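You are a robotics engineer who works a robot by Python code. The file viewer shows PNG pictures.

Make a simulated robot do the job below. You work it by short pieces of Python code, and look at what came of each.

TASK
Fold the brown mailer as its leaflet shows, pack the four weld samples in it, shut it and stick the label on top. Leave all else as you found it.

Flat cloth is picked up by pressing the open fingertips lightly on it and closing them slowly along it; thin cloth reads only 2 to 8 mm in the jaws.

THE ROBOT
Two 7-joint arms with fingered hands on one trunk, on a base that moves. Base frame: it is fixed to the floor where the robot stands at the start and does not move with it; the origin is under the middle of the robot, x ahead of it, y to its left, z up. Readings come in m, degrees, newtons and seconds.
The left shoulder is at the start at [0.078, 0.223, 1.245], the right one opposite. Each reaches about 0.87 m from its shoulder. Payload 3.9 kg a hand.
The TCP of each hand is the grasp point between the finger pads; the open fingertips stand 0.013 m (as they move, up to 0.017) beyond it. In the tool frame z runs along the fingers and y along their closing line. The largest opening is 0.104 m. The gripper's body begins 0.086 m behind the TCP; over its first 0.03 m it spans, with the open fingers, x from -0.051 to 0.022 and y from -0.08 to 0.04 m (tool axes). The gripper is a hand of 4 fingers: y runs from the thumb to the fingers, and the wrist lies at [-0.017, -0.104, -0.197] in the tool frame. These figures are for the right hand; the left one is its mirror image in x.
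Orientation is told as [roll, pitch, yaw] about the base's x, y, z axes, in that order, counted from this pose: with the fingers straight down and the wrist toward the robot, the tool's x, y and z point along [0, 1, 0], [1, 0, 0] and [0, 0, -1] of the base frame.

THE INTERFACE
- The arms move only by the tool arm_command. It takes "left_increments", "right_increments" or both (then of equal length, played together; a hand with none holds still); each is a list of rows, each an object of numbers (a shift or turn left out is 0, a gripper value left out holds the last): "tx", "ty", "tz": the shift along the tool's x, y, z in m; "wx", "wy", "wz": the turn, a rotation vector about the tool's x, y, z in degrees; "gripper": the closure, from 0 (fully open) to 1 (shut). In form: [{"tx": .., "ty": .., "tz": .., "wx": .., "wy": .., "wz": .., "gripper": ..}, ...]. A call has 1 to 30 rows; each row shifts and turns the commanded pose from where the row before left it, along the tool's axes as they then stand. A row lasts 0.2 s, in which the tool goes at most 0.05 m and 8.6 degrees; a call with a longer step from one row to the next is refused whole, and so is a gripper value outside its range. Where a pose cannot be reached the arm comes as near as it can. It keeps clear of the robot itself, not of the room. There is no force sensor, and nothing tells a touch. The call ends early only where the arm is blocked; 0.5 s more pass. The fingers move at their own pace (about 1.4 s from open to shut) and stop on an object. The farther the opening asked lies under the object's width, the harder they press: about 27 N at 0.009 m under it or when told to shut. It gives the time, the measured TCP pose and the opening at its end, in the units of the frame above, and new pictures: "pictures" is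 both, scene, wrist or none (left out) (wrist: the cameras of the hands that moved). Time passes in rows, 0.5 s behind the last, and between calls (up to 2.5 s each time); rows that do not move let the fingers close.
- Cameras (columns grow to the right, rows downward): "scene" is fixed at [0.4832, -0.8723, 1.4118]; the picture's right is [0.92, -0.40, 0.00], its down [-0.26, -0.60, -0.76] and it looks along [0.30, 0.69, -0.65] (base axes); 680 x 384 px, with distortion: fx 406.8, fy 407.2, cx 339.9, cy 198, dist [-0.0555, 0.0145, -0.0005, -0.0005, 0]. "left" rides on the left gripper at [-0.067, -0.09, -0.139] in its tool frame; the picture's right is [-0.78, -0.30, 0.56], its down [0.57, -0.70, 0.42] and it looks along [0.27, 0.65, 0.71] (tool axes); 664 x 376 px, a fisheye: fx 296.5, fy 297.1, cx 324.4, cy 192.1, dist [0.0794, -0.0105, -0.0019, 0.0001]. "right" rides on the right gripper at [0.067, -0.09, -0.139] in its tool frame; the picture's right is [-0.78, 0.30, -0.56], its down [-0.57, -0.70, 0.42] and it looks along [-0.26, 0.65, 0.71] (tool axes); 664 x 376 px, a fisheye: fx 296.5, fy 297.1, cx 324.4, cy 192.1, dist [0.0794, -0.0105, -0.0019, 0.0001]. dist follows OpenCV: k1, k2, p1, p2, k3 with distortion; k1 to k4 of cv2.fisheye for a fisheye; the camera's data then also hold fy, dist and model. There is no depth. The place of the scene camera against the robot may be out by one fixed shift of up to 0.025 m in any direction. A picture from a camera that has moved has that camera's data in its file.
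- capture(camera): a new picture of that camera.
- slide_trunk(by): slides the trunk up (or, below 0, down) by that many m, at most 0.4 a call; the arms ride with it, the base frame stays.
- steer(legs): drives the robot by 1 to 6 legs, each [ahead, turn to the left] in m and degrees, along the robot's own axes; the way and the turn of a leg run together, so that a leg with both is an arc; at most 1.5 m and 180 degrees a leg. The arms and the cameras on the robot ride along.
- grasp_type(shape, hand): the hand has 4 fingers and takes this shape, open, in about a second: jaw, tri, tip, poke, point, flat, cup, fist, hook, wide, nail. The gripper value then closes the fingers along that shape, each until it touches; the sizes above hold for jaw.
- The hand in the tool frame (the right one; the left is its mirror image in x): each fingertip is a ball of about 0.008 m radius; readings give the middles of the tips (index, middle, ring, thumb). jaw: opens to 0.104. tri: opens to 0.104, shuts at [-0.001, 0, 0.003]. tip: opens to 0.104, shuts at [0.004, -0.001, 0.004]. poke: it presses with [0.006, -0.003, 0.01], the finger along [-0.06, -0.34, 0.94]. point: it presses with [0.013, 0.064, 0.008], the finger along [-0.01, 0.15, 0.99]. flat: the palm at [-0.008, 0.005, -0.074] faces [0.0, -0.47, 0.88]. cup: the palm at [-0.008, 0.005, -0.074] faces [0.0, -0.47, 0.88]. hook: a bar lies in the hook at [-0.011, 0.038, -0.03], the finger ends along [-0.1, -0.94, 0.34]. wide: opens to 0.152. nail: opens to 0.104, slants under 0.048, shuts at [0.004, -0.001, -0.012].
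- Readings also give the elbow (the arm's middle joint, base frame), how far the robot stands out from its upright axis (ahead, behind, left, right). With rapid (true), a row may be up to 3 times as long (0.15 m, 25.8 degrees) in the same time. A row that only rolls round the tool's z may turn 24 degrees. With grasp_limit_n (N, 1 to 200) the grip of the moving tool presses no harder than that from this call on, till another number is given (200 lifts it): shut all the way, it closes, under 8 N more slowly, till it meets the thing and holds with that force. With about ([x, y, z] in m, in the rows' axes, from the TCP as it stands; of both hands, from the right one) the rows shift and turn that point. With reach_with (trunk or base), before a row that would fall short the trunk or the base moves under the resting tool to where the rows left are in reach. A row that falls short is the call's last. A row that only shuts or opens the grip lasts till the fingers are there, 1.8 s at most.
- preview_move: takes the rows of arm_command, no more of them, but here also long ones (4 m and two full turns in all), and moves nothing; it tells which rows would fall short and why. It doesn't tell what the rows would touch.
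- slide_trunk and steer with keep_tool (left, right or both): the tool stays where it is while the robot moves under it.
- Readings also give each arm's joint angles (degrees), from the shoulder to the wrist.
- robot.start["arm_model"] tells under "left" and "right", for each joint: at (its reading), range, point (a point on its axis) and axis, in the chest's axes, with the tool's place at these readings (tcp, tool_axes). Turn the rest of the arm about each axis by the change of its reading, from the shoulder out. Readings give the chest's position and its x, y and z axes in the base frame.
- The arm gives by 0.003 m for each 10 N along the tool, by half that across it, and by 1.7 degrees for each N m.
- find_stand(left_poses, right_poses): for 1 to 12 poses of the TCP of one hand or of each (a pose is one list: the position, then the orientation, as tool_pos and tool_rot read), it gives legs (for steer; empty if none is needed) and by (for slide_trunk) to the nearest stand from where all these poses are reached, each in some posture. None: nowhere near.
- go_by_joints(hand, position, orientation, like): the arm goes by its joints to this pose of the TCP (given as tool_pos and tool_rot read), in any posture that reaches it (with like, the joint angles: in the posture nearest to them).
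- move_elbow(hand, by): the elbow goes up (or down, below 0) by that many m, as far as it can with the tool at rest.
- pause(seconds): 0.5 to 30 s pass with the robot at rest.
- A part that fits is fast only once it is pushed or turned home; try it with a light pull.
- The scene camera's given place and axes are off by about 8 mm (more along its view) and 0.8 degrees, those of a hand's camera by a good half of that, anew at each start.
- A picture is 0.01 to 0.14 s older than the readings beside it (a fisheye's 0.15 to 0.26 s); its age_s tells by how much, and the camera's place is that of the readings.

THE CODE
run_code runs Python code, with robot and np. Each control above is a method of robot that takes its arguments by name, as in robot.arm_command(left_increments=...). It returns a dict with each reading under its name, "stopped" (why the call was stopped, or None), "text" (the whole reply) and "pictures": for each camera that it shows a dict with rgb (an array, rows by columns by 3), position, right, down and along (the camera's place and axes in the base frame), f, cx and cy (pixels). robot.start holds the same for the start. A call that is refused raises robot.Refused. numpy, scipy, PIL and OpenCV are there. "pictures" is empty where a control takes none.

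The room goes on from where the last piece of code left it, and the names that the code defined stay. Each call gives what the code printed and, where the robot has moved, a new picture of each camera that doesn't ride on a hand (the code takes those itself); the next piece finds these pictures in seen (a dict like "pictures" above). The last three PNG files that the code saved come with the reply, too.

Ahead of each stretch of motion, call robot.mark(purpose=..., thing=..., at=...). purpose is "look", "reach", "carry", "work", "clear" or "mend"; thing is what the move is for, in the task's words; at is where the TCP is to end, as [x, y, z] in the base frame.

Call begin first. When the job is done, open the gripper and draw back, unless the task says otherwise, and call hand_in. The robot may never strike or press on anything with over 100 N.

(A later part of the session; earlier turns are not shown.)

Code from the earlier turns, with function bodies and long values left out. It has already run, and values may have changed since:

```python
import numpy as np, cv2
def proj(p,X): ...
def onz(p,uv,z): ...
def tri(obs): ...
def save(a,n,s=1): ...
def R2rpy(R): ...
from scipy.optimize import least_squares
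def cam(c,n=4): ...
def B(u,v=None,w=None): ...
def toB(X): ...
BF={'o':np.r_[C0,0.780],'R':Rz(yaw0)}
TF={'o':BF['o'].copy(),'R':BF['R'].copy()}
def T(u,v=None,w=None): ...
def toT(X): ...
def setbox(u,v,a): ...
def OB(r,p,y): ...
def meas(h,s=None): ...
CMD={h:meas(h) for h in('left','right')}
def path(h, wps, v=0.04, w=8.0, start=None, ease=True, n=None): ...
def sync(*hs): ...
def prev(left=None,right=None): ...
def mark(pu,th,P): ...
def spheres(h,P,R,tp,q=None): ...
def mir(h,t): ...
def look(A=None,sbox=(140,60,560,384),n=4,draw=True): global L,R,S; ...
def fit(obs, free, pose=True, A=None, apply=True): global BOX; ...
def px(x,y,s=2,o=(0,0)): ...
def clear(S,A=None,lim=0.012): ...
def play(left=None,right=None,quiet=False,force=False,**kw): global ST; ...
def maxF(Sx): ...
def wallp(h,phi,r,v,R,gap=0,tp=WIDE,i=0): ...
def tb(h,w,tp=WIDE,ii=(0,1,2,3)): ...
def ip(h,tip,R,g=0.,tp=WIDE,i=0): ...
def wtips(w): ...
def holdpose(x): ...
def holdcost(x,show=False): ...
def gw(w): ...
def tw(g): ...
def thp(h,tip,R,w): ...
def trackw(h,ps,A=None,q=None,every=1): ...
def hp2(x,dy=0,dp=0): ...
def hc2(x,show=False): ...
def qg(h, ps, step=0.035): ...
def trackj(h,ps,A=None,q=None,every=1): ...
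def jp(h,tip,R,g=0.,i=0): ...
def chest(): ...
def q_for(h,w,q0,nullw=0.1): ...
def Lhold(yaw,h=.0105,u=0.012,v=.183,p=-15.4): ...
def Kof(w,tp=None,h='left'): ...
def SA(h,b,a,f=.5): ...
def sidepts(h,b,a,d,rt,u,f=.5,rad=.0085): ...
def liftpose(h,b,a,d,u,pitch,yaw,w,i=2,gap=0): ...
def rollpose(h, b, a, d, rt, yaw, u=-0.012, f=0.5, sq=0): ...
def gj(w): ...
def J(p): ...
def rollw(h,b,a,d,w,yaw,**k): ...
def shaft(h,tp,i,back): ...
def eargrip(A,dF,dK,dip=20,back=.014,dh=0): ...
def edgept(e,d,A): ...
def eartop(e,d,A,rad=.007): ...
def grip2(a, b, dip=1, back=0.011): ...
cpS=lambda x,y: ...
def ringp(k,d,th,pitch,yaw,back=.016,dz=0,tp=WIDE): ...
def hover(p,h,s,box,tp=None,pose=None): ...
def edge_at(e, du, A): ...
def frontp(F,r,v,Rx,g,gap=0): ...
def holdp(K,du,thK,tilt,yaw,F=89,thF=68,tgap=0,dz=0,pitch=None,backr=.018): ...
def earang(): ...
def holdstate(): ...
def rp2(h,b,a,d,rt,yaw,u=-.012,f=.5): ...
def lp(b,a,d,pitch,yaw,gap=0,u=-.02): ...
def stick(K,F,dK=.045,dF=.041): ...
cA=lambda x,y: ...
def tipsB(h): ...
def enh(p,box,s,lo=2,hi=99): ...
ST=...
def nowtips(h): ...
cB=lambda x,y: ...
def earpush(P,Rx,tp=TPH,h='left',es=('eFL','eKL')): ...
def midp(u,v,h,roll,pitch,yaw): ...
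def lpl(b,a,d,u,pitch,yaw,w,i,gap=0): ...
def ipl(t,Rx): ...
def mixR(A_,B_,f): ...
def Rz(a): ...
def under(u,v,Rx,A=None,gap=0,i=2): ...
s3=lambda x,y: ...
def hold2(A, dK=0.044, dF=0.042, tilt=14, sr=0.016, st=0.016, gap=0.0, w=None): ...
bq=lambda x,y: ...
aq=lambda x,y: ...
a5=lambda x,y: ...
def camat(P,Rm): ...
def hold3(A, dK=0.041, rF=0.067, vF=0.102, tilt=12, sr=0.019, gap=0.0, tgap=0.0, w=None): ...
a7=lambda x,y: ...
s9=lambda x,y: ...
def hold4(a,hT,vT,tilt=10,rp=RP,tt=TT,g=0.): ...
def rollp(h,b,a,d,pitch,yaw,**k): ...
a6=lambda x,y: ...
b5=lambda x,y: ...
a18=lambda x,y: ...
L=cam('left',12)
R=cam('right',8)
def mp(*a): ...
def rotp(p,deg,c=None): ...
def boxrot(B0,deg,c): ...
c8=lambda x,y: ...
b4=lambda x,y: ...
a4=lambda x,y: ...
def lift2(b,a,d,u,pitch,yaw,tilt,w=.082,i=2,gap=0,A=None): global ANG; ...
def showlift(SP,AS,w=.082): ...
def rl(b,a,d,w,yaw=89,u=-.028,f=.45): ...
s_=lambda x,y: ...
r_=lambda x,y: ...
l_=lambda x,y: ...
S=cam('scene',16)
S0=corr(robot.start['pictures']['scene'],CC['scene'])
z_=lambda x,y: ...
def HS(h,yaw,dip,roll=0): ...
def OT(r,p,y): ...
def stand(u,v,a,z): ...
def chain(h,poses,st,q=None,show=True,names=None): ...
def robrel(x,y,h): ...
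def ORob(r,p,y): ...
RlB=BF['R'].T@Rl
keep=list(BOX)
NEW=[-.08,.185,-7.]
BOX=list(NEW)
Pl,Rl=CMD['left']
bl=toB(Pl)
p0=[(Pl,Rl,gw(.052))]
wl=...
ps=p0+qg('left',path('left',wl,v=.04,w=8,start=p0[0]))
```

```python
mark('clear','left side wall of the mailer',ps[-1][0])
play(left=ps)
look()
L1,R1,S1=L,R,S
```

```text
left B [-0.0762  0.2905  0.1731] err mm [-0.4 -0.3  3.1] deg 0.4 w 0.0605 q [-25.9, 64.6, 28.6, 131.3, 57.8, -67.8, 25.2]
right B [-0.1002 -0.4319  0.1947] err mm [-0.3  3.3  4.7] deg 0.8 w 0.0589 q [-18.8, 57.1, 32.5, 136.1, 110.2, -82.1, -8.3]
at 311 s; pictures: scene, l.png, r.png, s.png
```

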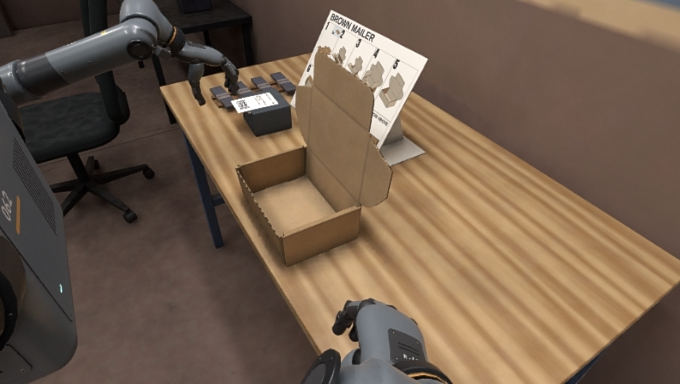

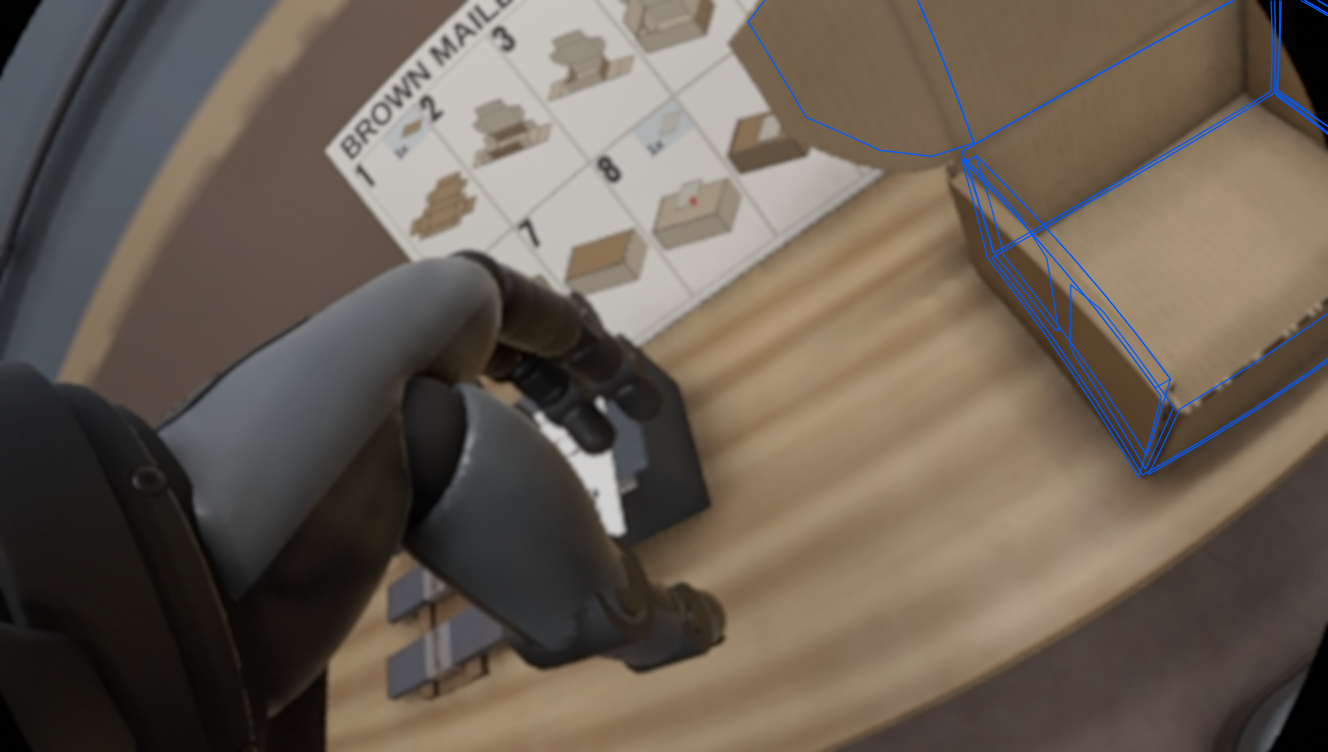

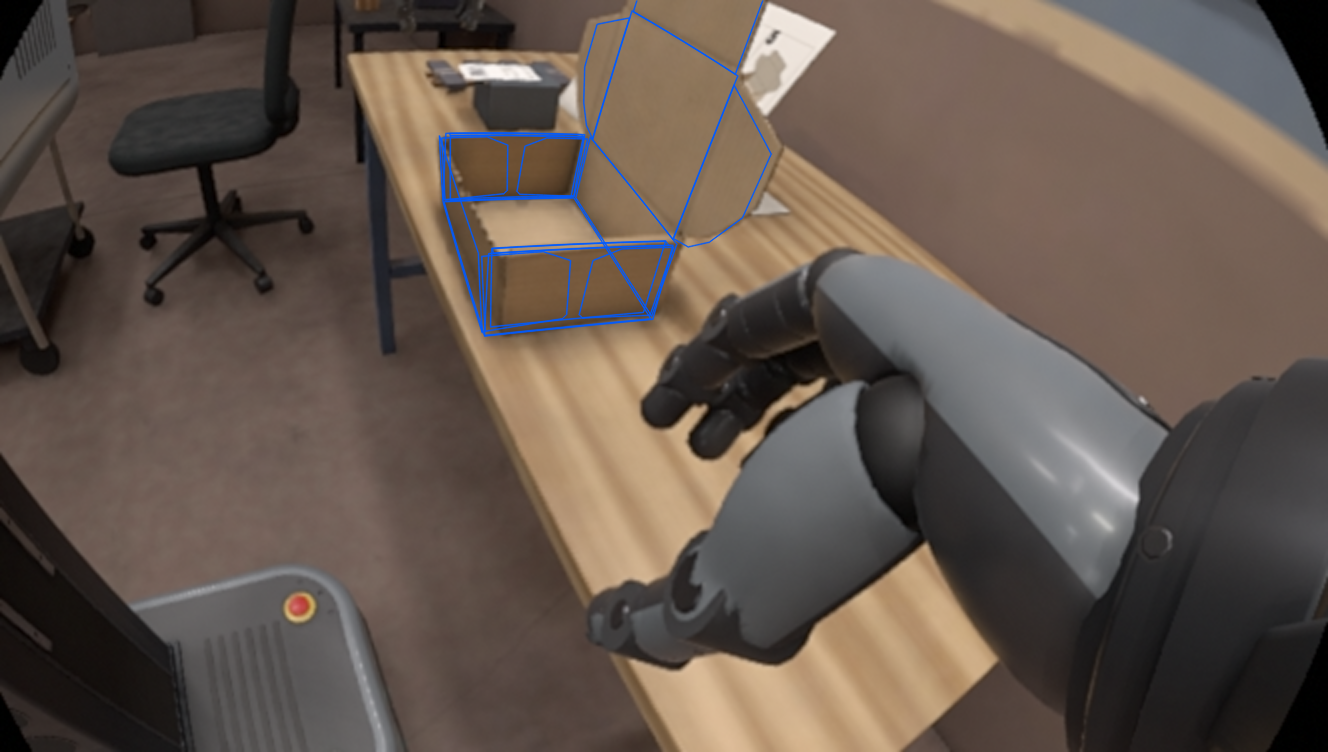

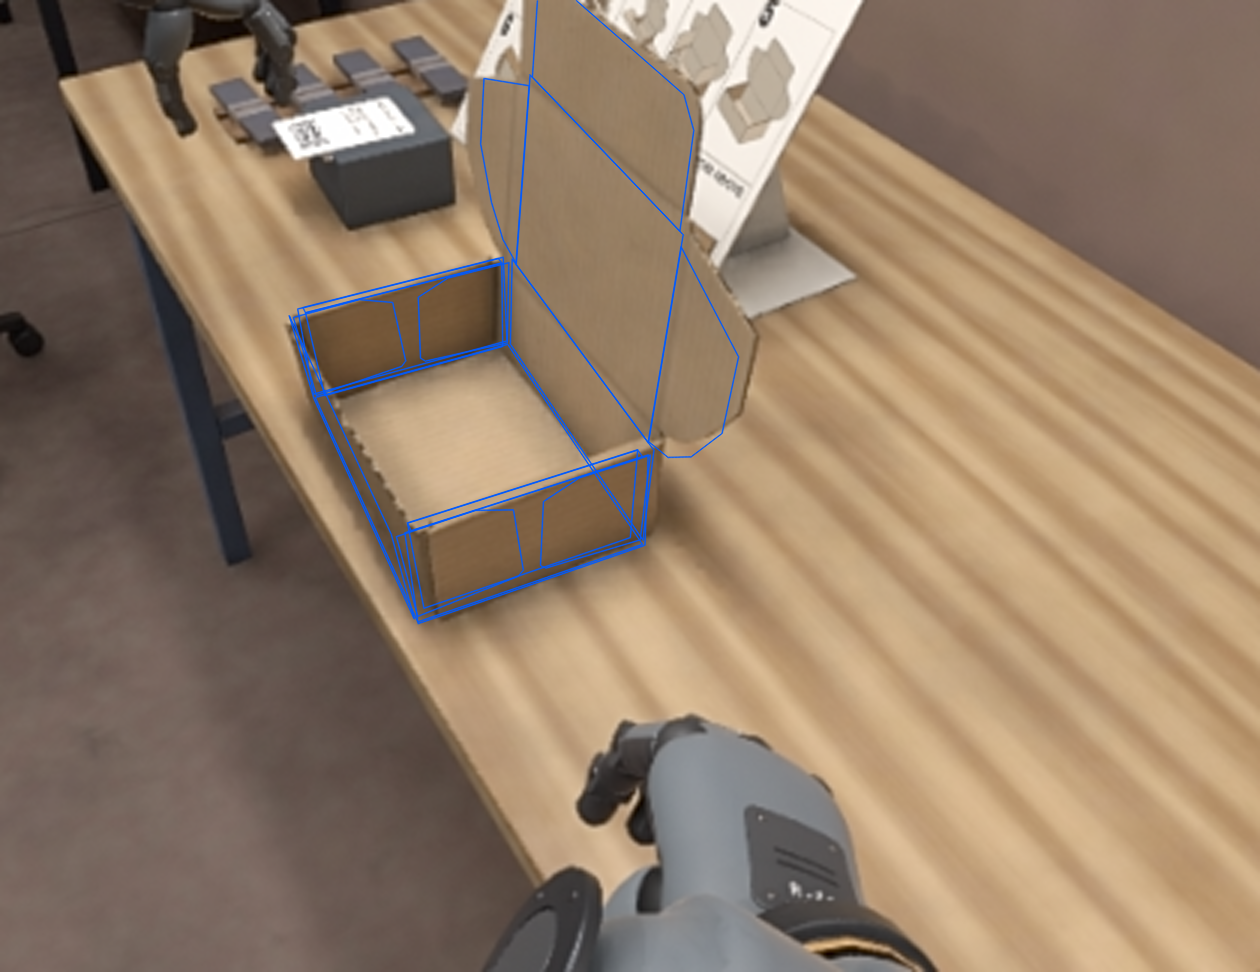

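```python
L1=cam('left',16);R1=cam('right',8);S1=cam('scene',16)
save(enh(L1,(170,260,290,376),9),'l.png');save(enh(S1,(225,40,405,275),5),'s.png');save(enh(L1,(440,30,664,260),5),'l2.png')
```

```text
at 311 s; pictures: l.png, s.png, l2.png
```

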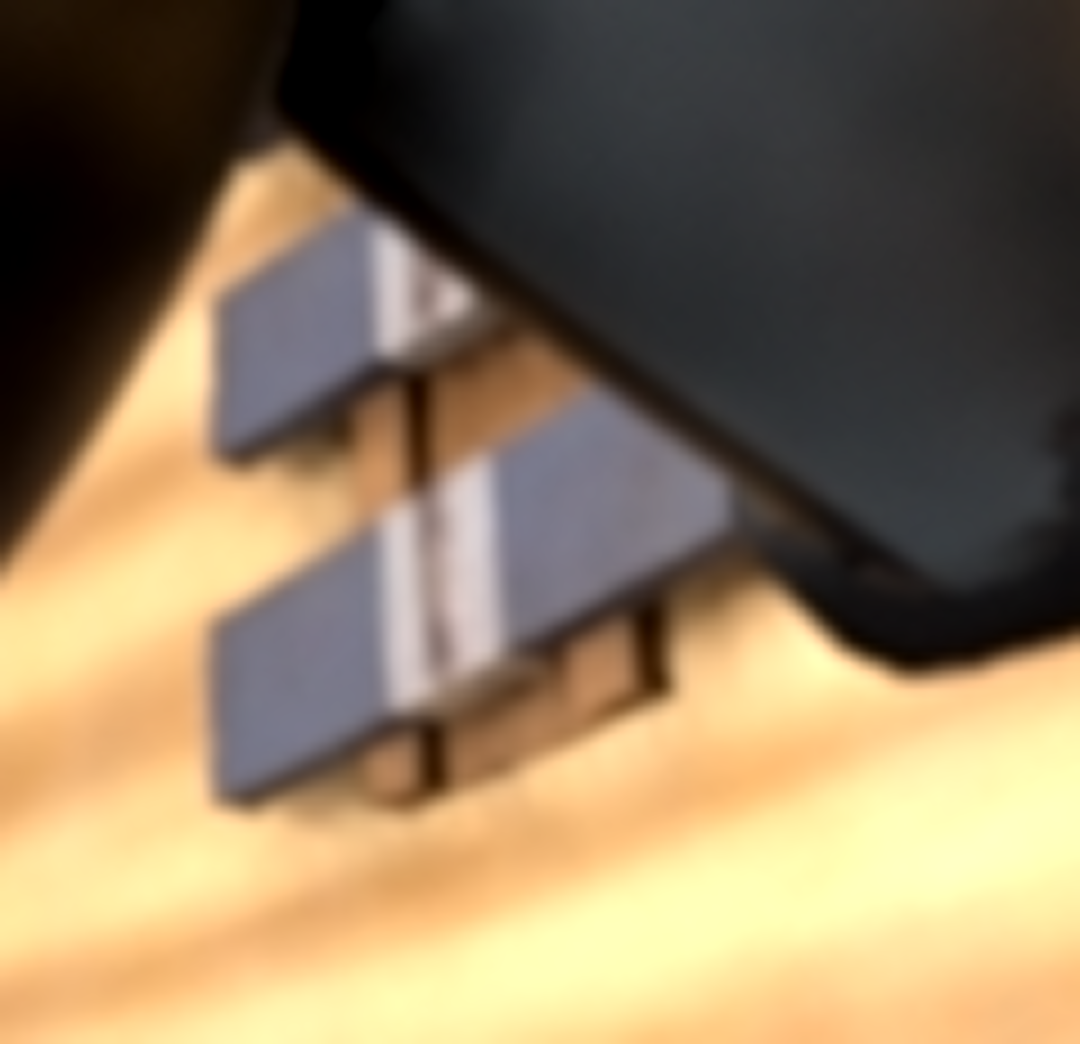

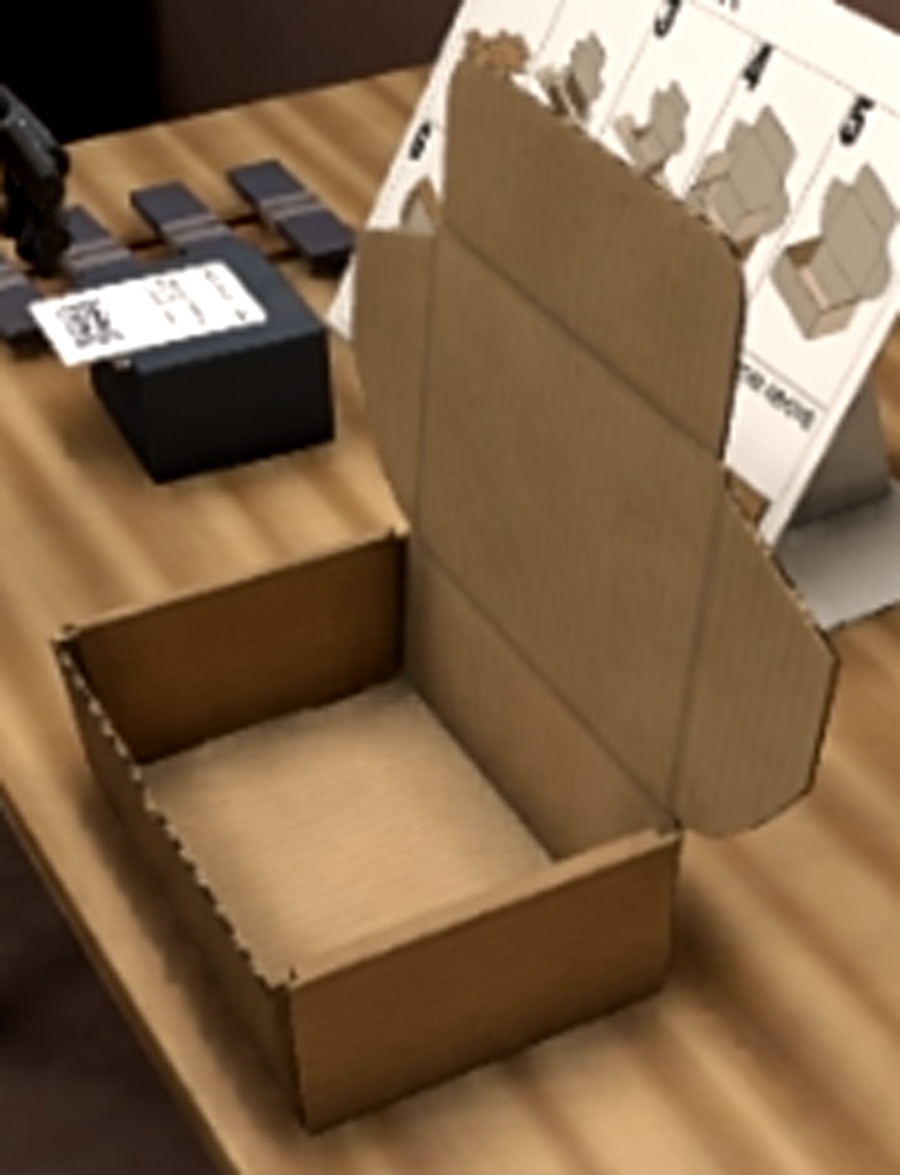

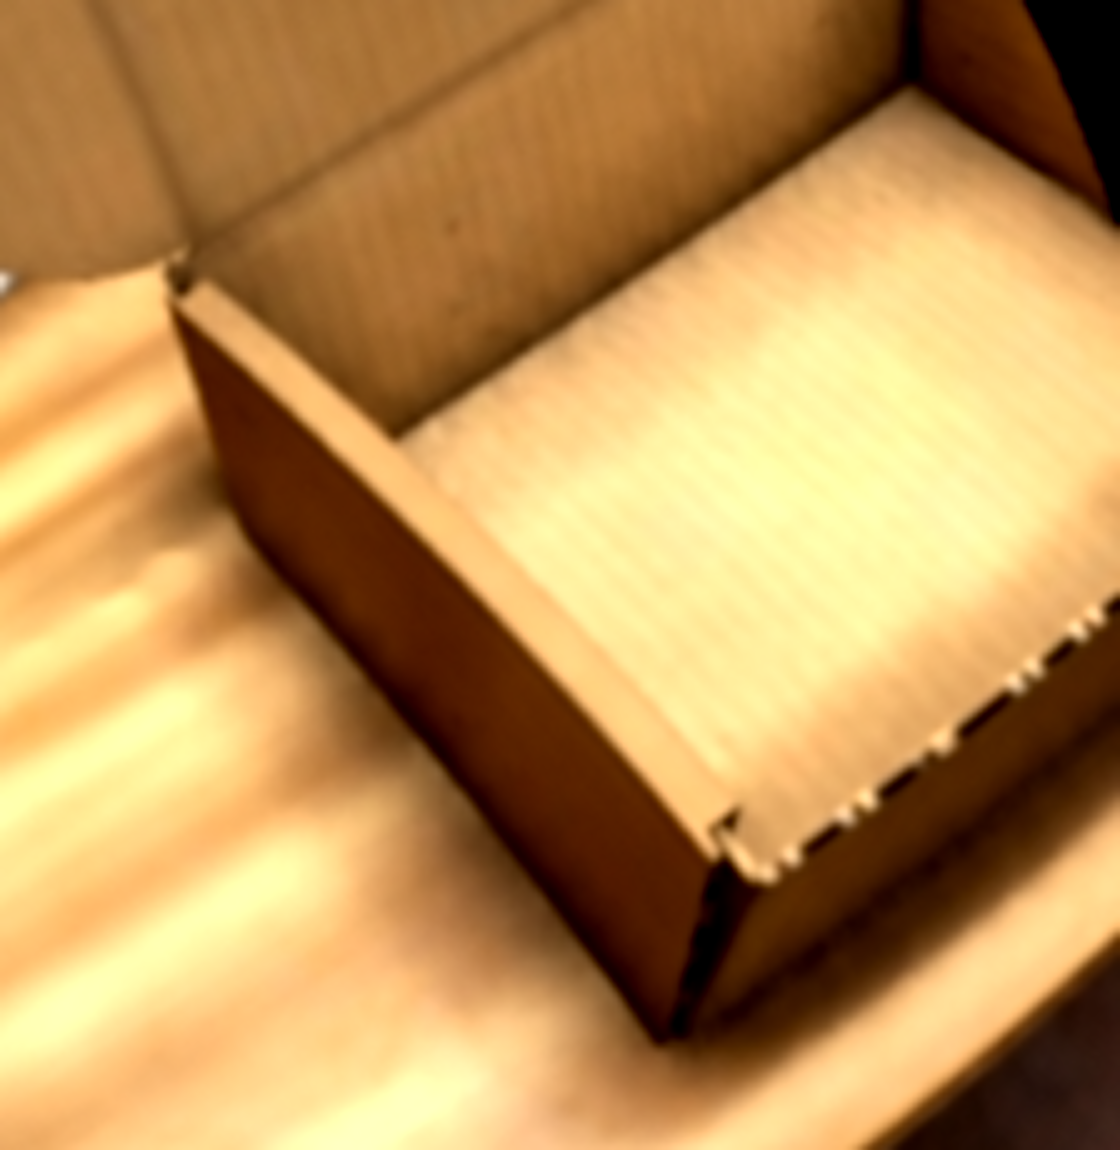

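```python
s_=lambda x,y:px(x,y,5,(225,40));l_=lambda x,y:px(x,y,5,(440,30))
obs=[(S1,s_(308,1132),'SR',-.081,-.1235,0),(S1,s_(664,990),'SR',.081,-.1235,0),(S1,s_(682,838),'SR',.081,-.206,0),(S1,s_(292,990),'SR',-.081,-.206,0),(S1,s_(278,985),'F',-.162,-.119),(S1,s_(55,642),'F',-.162,.119),
(S1,s_(403,680),'floor',.079,.115,.003),(S1,s_(441,222),'lid',.316,.108),(S1,s_(722,457),'lid',.316,-.108),(S1,s_(838,657),'dR',.282,-.186),(S1,s_(812,793),'dR',.228,-.186),(S1,s_(356,232),'dL',.282,.186),
(L1,l_(665,1042),'SL',-.081,.1235,0),(L1,l_(243,530),'SL',.081,.1235,0),(L1,l_(172,300),'SL',.081,.206,0),(L1,l_(712,860),'SL',-.081,.206,0),(L1,l_(765,880),'F',-.162,.119),(L1,l_(910,85),'floor',.079,-.115,.003)]
fit(obs,['F','lid','dL','dR'])
def armsph(h):
    P,Rm=meas(h);tp=np.array([mir(h,t) for t in ST[h+'_fingertips']]);return spheres(h,P,Rm,tp,np.array(ST[h+'_joint angles']))
def legs_to(u,v,a):
    rx,ry,h0=ST['robot x, y, heading'];p=T(u,v,0);d=p[:2]-[rx,ry];b=np.degrees(np.arctan2(d[1],d[0]))
    return [[0.,float(b-h0)],[float(np.linalg.norm(d)),0.],[0.,float(a+9.44-b)]]
legs=legs_to(-.595,.33,-5);print(legs)
def sweep(legs):
    rx,ry,h0=ST['robot x, y, heading'];SS={h:armsph(h) for h in('left','right')};loc={h:(s[:,:3]-[rx,ry,0])@Rz(h0) for h,s in SS.items()}
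    x,y,a=rx,ry,h0
    for d,t in legs:
        for k in range(8):
            a+=t/16;x+=d/8*np.cos(np.radians(a));y+=d/8*np.sin(np.radians(a));a+=t/16
            o=[clear(np.c_[loc[h]@Rz(a).T+[x,y,0],SS[h][:,3]],lim=.07) for h in SS]
            if any(o): print(np.round(toT([x,y,0])[:2],2),round(a-9.44),o)
sweep(legs)
```

```text
box [-0.0746  0.1886 -2.7923] {'F': 86.3, 'lid': -2.5, 'dL': 2.2, 'dR': -1.5} res [ 0.4 -0.   1.2 -1.4 -1.1 -1.  -0.4 -1.9 -1.8 -1.4 -0.1 -2.2  1.2 -1.8  0.3 -0.6 -0.1  0.6 -0.   0.4 -0.3 -1.4 -0.2 -1.5 -1.1  3.5 -1.  -0.6 -0.8 -3.4  1.8
 -0.   2.  -1.8  1.  -1. ]
[[0.0, 92.07690351673497], [0.2830067303967941, 0.0], [0.0, -95.33690351673498]]
[-0.59  0.05] 44 ['', 'tuck:68(#47)']
[-0.59  0.05] 56 ['', 'tuck:37(#49)']
[-0.59  0.05] 67 ['', 'tuck:61(#49)']
[-0.6   0.33] 43 ['', 'tuck:48(#49)']
[-0.6   0.33] 31 ['', 'tuck:68(#49)']
at 311 s; pictures: none, as the robot has not moved
```

```python
def endp(legs):
    x,y,a=ST['robot x, y, heading']
    for d,t in legs:
        for k in range(40): a+=t/80;x+=d/40*np.cos(np.radians(a));y+=d/40*np.sin(np.radians(a));a+=t/80
    return np.r_[toT([x,y,0])[:2],a-9.44]
mk=lambda x:[[-.07,float(x[0])],[float(x[1]),0.],[.08,float(x[2])]]
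sol=least_squares(lambda x:(endp(mk(x))-[-.595,.33,-4])*[1,1,.01],[88,.28,-90]).x
legs=mk(sol);print(legs,endp(legs));sweep(legs)
```

```text
[[-0.07, 93.52609348157408], [0.2781084927887271, 0.0], [0.08, -95.78609348154878]] [-0.595  0.33  -4.   ]
at 311 s; pictures: none, as the robot has not moved
```

```python
mark('reach','the four weld samples',T(-.1,.74,.17))
ST=robot.steer(legs=legs);print(ST['stopped'],ST['text'].split('\n')[0]);sync()
print(endp([]),toT(meas('left')[0]),toT(meas('right')[0]),R2rpy(TF['R'].T@meas('left')[1]))
look(n=8);L2=cam('left',16)
```

```text
None t: 320.7
[-0.6037  0.3247 -3.74  ] [-0.1164  0.7435  0.1735] [-0.2532  0.0352  0.1937] [ 0.2    -4.1     0.0588]
at 321 s; pictures: scene, l.png, r.png, s.png
```

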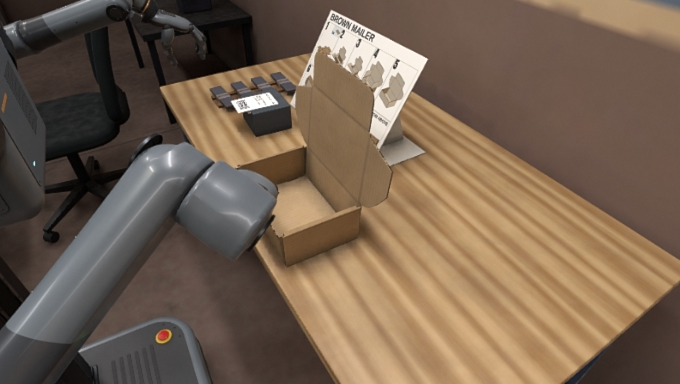

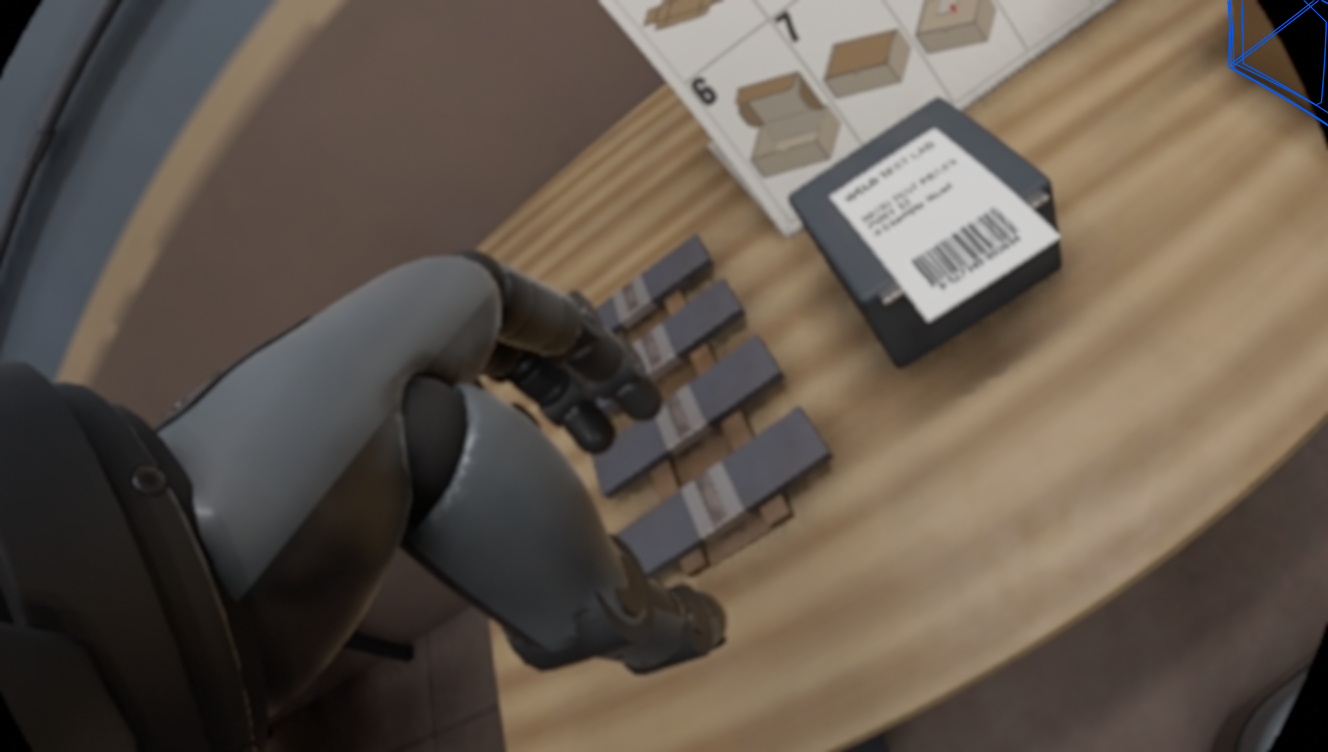

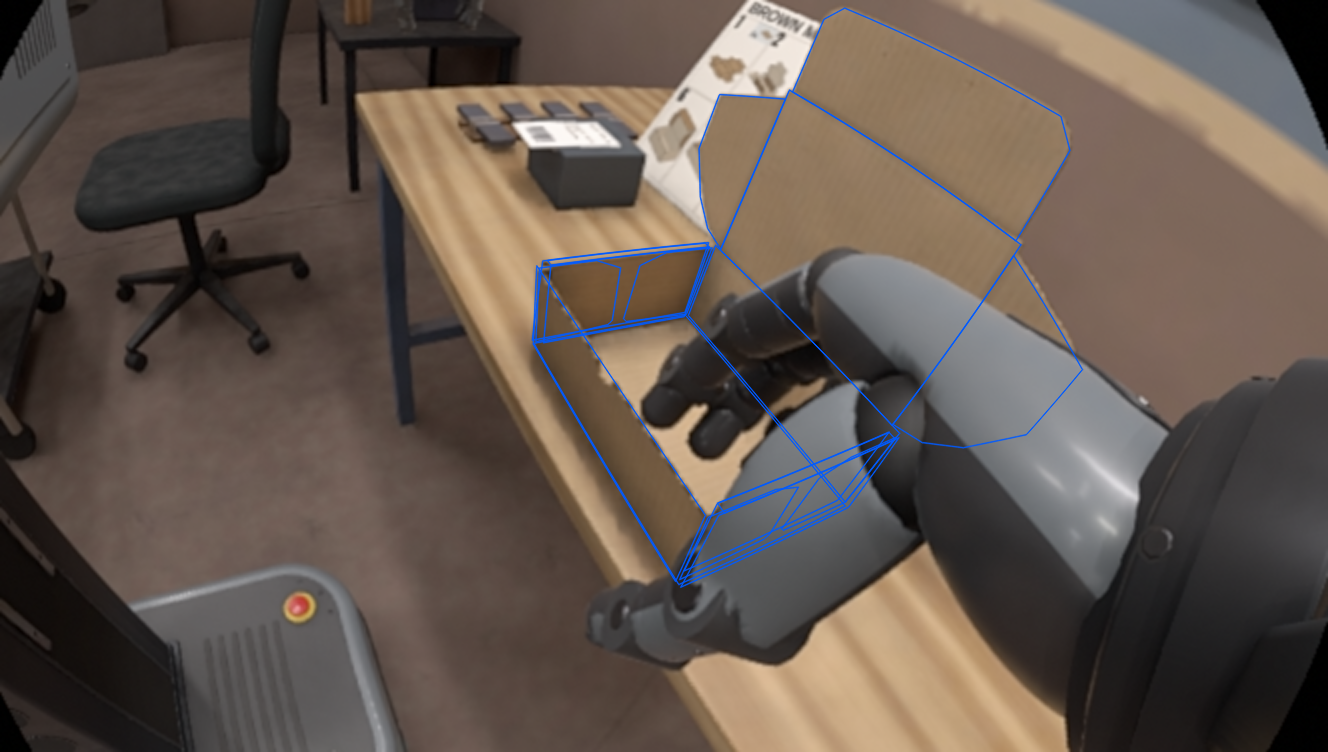

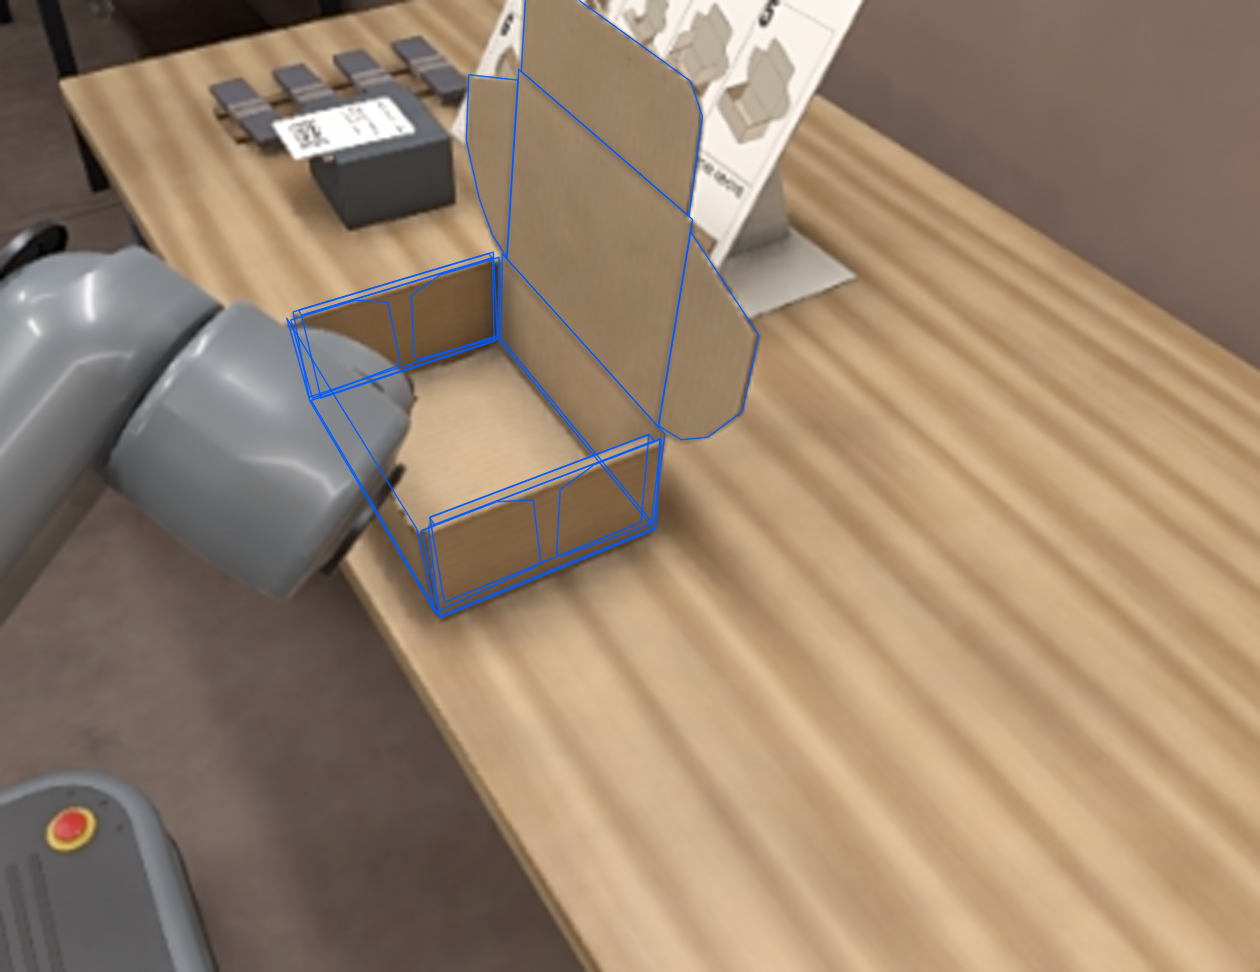

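```python
R2_=cam('right',16)
save(enh(L2,(285,105,430,300),7,lo=1,hi=97),'l.png');save(enh(L2,(385,40,545,195),7),'l2.png');save(enh(R2_,(220,40,335,110),11),'r.png')
```

```text
at 321 s; pictures: l.png, l2.png, r.png
```

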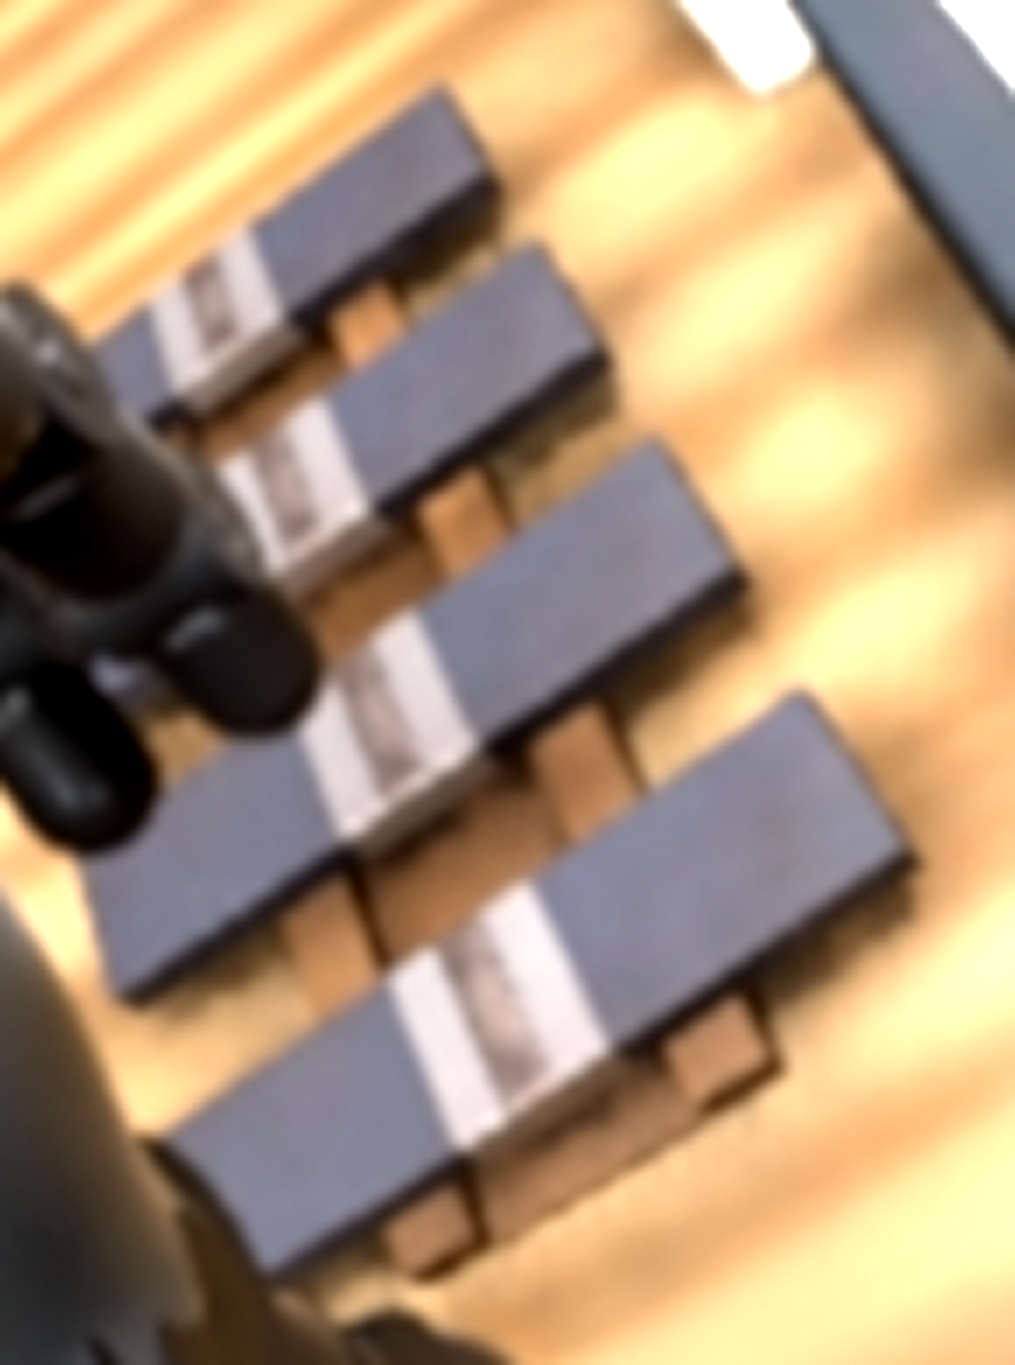

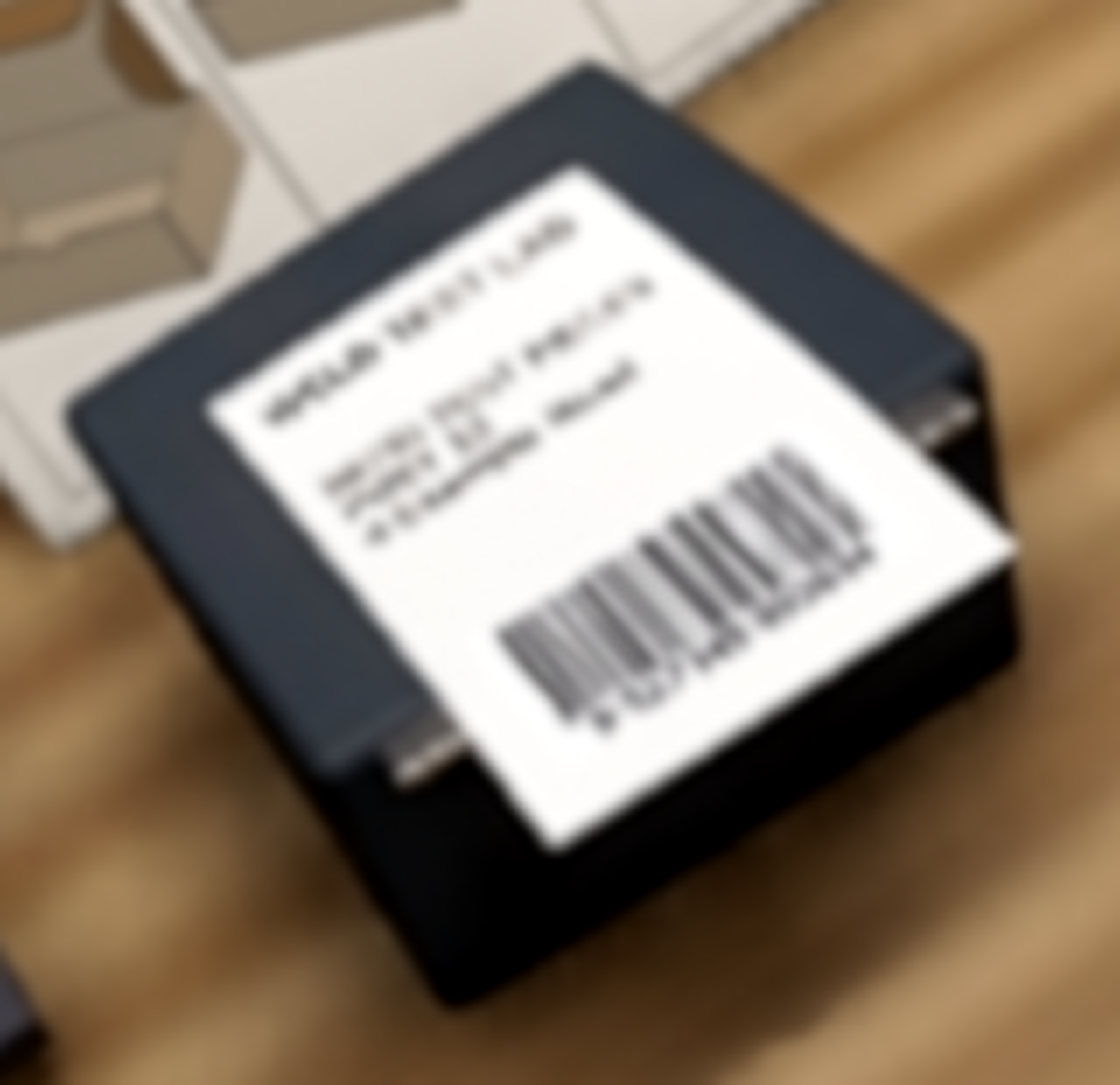

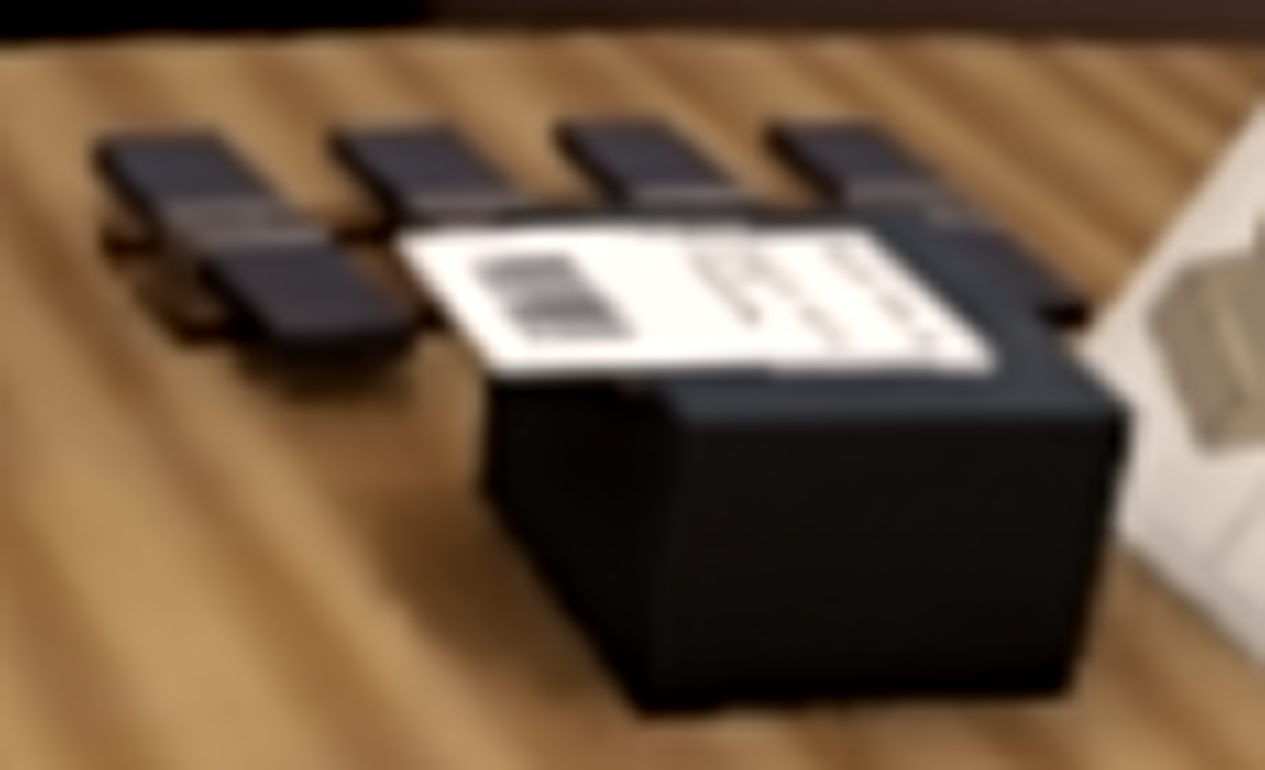

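```python
a_=lambda x,y:px(x,y,7,(285,105));b_=lambda x,y:px(x,y,9,(170,260));r_=lambda x,y:px(x,y,11,(220,40));c_=lambda x,y:px(x,y,7,(385,40))
so=[(L2,a_(908,850),0,-1,-1,0),(L2,a_(803,685),0,1,-1,0),(L2,a_(270,1270),0,-1,1,0),(L2,a_(920,867),0,-1,-1,1),(L2,a_(735,570),1,-1,-1,0),(L2,a_(655,435),1,1,-1,0),(L2,a_(122,992),1,-1,1,0),(L2,a_(750,590),1,-1,-1,1),
(L2,a_(600,345),2,-1,-1,0),(L2,a_(537,242),2,1,-1,0),(L2,a_(612,367),2,-1,-1,1),(L2,a_(490,175),3,-1,-1,0),(L2,a_(442,85),3,1,-1,0),(L2,a_(500,197),3,-1,-1,1),
(L1,b_(217,797),0,-1,1,0),(L1,b_(213,628),0,1,1,0),(L1,b_(735,520),0,-1,-1,0),(L1,b_(217,455),1,-1,1,0),(L1,b_(215,300),1,1,1,0),
(S0,z_(162,315),0,-1,1,0),(S0,z_(282,285),0,1,1,0),(S0,z_(338,525),0,-1,-1,0),(S0,z_(395,258),1,-1,1,0),(S0,z_(510,230),1,1,1,0),(S0,z_(617,207),2,-1,1,0),(S0,z_(728,178),2,1,1,0),(S0,z_(828,157),3,-1,1,0),(S0,z_(938,128),3,1,1,0),(S0,z_(1008,345),3,-1,-1,0),(S0,z_(1118,310),3,1,-1,0),
(R2_,r_(97,140),0,-1,1,0),(R2_,r_(218,133),0,1,1,0),(R2_,r_(272,335),0,-1,-1,0),(R2_,r_(410,325),0,1,-1,0),(R2_,r_(330,133),1,-1,1,0),(R2_,r_(555,125),2,-1,1,0),(R2_,r_(770,127),3,-1,1,0),(R2_,r_(1088,300),3,1,-1,0)]
def scorn(x,i,a,b,c): return T(np.array([x[4+3*i],x[5+3*i],0])+Rz(x[6+3*i])@[a*x[0]/2,b*x[1]/2,x[2]-c*x[3]])
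def fs(x):
    r=[]
    for p,uv,i,a,b,c in so: r+=list((proj(p,scorn(x,i,a,b,c))[0]-uv)*(1 if p is L2 else .6))
    return np.array(r)
x0=np.r_[.038,.15,.02,.01,[-.03,.765,0,.04,.765,0,.11,.765,0,.18,.765,0]]
SX=least_squares(fs,x0,x_scale=np.r_[[.001]*4,[.001,.001,.5]*4]).x;print(SX[:4],SX[4:].reshape(4,3));print(np.round(fs(SX),1).reshape(-1,2).T)
for nm,o in dict(nl=[(L2,c_(553,858)),(S0,z_(392,450)),(R2_,r_(395,235))],nr=[(L2,c_(1025,548)),(S0,z_(478,585)),(R2_,r_(497,372))],fr=[(L2,c_(578,163)),(S0,z_(918,485)),(R2_,r_(1000,365))],fl=[(L2,c_(203,405)),(S0,z_(818,355)),(R2_,r_(865,232))],
  dispR=[(L2,c_(1022,660)),(S0,z_(675,845)),(R2_,r_(640,715))],dispL=[(L2,c_(452,1012)),(S0,z_(530,625)),(R2_,r_(478,490))],railR=[(L2,a_(772,1062)),(S0,z_(262,512))]).items():
    X,rs=tri(o);print(nm,np.round(toT(X),4),rs)
for hh in(.008,.012):print([np.round(toT(onz(L2,a_(*p),.78+hh))[0][:2],4).tolist() for p in[(772,1062),(700,1108),(480,1240),(412,1280),(385,285),(330,320)]])
```

```text
[0.0366 0.1358 0.0232 0.0072] [[-0.0298  0.7698  1.591 ]
 [ 0.0379  0.7719  0.497 ]
 [ 0.1074  0.7692 -1.8576]
 [ 0.176   0.768  -4.2177]]
[[ 0.7  0.8 -3.5  1.2 -0.8 -1.   3.2 -0.6 -0.3  0.   0.4 -0.4  0.2  0.5  1.6  1.4 -0.6  0.8  1.   0.2  0.1  0.1 -0.5 -0.5 -0.2 -0.1  0.  -0.  -0.8 -0.5  0.1
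   0.2  0.3  0.1 -0.1  0.3  0.2 -0.5]
 [-0.9  0.1  3.2 -0.8  0.4  1.5 -0.8  0.3  0.1  0.  -0.2 -0.3  0.2 -0.6 -1.2 -2.1 -0.3 -0.7 -1.2 -0.1 -0.2 -1.4 -0.2 -0.2 -0.3 -0.1 -0.4 -0.  -1.1 -0.6  0.1
   0.1 -0.6 -0.6 -0.2  0.  -0.2 -0.3]]
nl [-0.0504  0.6267  0.0737] [array([ 0.1, -0.2]), array([ 0. , -0.5]), array([-0.2,  0.5])]
nr [-0.0576  0.5495  0.0739] [array([0.6, 0.6]), array([ 0. , -0.5]), array([0.1, 0.4])]
fr [0.0565 0.5388 0.0747] [array([0.9, 0.7]), array([ 0.4, -0.9]), array([-0.3,  0.5])]
fl [0.064  0.6157 0.0753] [array([0.6, 0.4]), array([ 0.2, -0.7]), array([-0.2,  0.4])]
dispR [-0.0253  0.527   0.0012] [array([0.2, 0.1]), array([-0. , -0.6]), array([-0.1,  0.6])]
dispL [-0.0156  0.6426  0.0031] [array([0.5, 0.5]), array([0.6, 0.1]), array([-0.4, -0.4])]
railR [-0.0567  0.7409  0.0052] [array([0.6, 1. ]), array([ 0.3, -0.3])]
[[-0.0567, 0.7405], [-0.0568, 0.7547], [-0.0562, 0.7993], [-0.0561, 0.8138], [0.1625, 0.737], [0.1647, 0.7526]]
[[-0.0588, 0.7396], [-0.0589, 0.7536], [-0.0583, 0.7977], [-0.0582, 0.8119], [0.1575, 0.7362], [0.1597, 0.7515]]
at 321 s; pictures: none, as the robot has not moved
```

```python
so=[o for k,o in enumerate(so) if k!=2]
SX=least_squares(fs,SX,x_scale=np.r_[[.001]*4,[.001,.001,.5]*4]).x;print(SX[:4],SX[4:].reshape(4,3));print(np.round(fs(SX),1).reshape(-1,2).T)
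def sdraw(p,box,s,X=None):
    X=SX if X is None else X;a=enh(p,box,s);f=lambda P:((proj(p,P)-box[:2]+.5)*s-.5)
    for i in range(4):
        for c,col in((0,(0,255,0)),(1,(255,0,0))):
            V=np.array([scorn(X,i,*ab,c) for ab in((-1,-1),(1,-1),(1,1),(-1,1))]);Q=np.vstack([np.linspace(V[j],V[(j+1)%4],6) for j in range(4)])
            cv2.polylines(a,[(f(Q)*16).astype(np.int32)],True,col,1,cv2.LINE_AA,4)
    return a
save(sdraw(L2,(285,105,430,300),7),'l.png');save(sdraw(L1,(170,260,290,376),9),'l1.png');save(sdraw(S1,(195,60,315,140),11),'s.png')
```

```text
[0.0375 0.1443 0.0201 0.0068] [[-0.0286  0.7756  2.0568]
 [ 0.0413  0.775   0.0426]
 [ 0.1109  0.7737 -1.8185]
 [ 0.1798  0.7726 -4.1036]]
[[ 0.  -0.2  0.4  0.1 -0.1 -0.1  0.2 -0.2 -0.   0.3 -0.3  0.1  0.4  0.6  0.4 -0.   0.3  0.6 -0.3 -0.3  0.4 -0.3 -0.2 -0.2 -0.  -0.   0.  -0.3  0.2 -0.5 -0.3
   0.4  0.4 -0.1  0.1 -0.1 -0. ]
 [ 0.   0.8 -0.  -0.2  0.7  0.8 -0.4  0.2 -0.  -0.2  0.1  0.4 -0.4 -0.  -1.  -0.4 -0.6 -1.3 -0.3 -0.4 -1.  -0.3 -0.4 -0.5 -0.3 -0.5 -0.2 -0.7 -0.3  0.1  0.
  -0.1 -0.2 -0.1  0.  -0.2  0.2]]
at 321 s; pictures: l.png, l1.png, s.png
```

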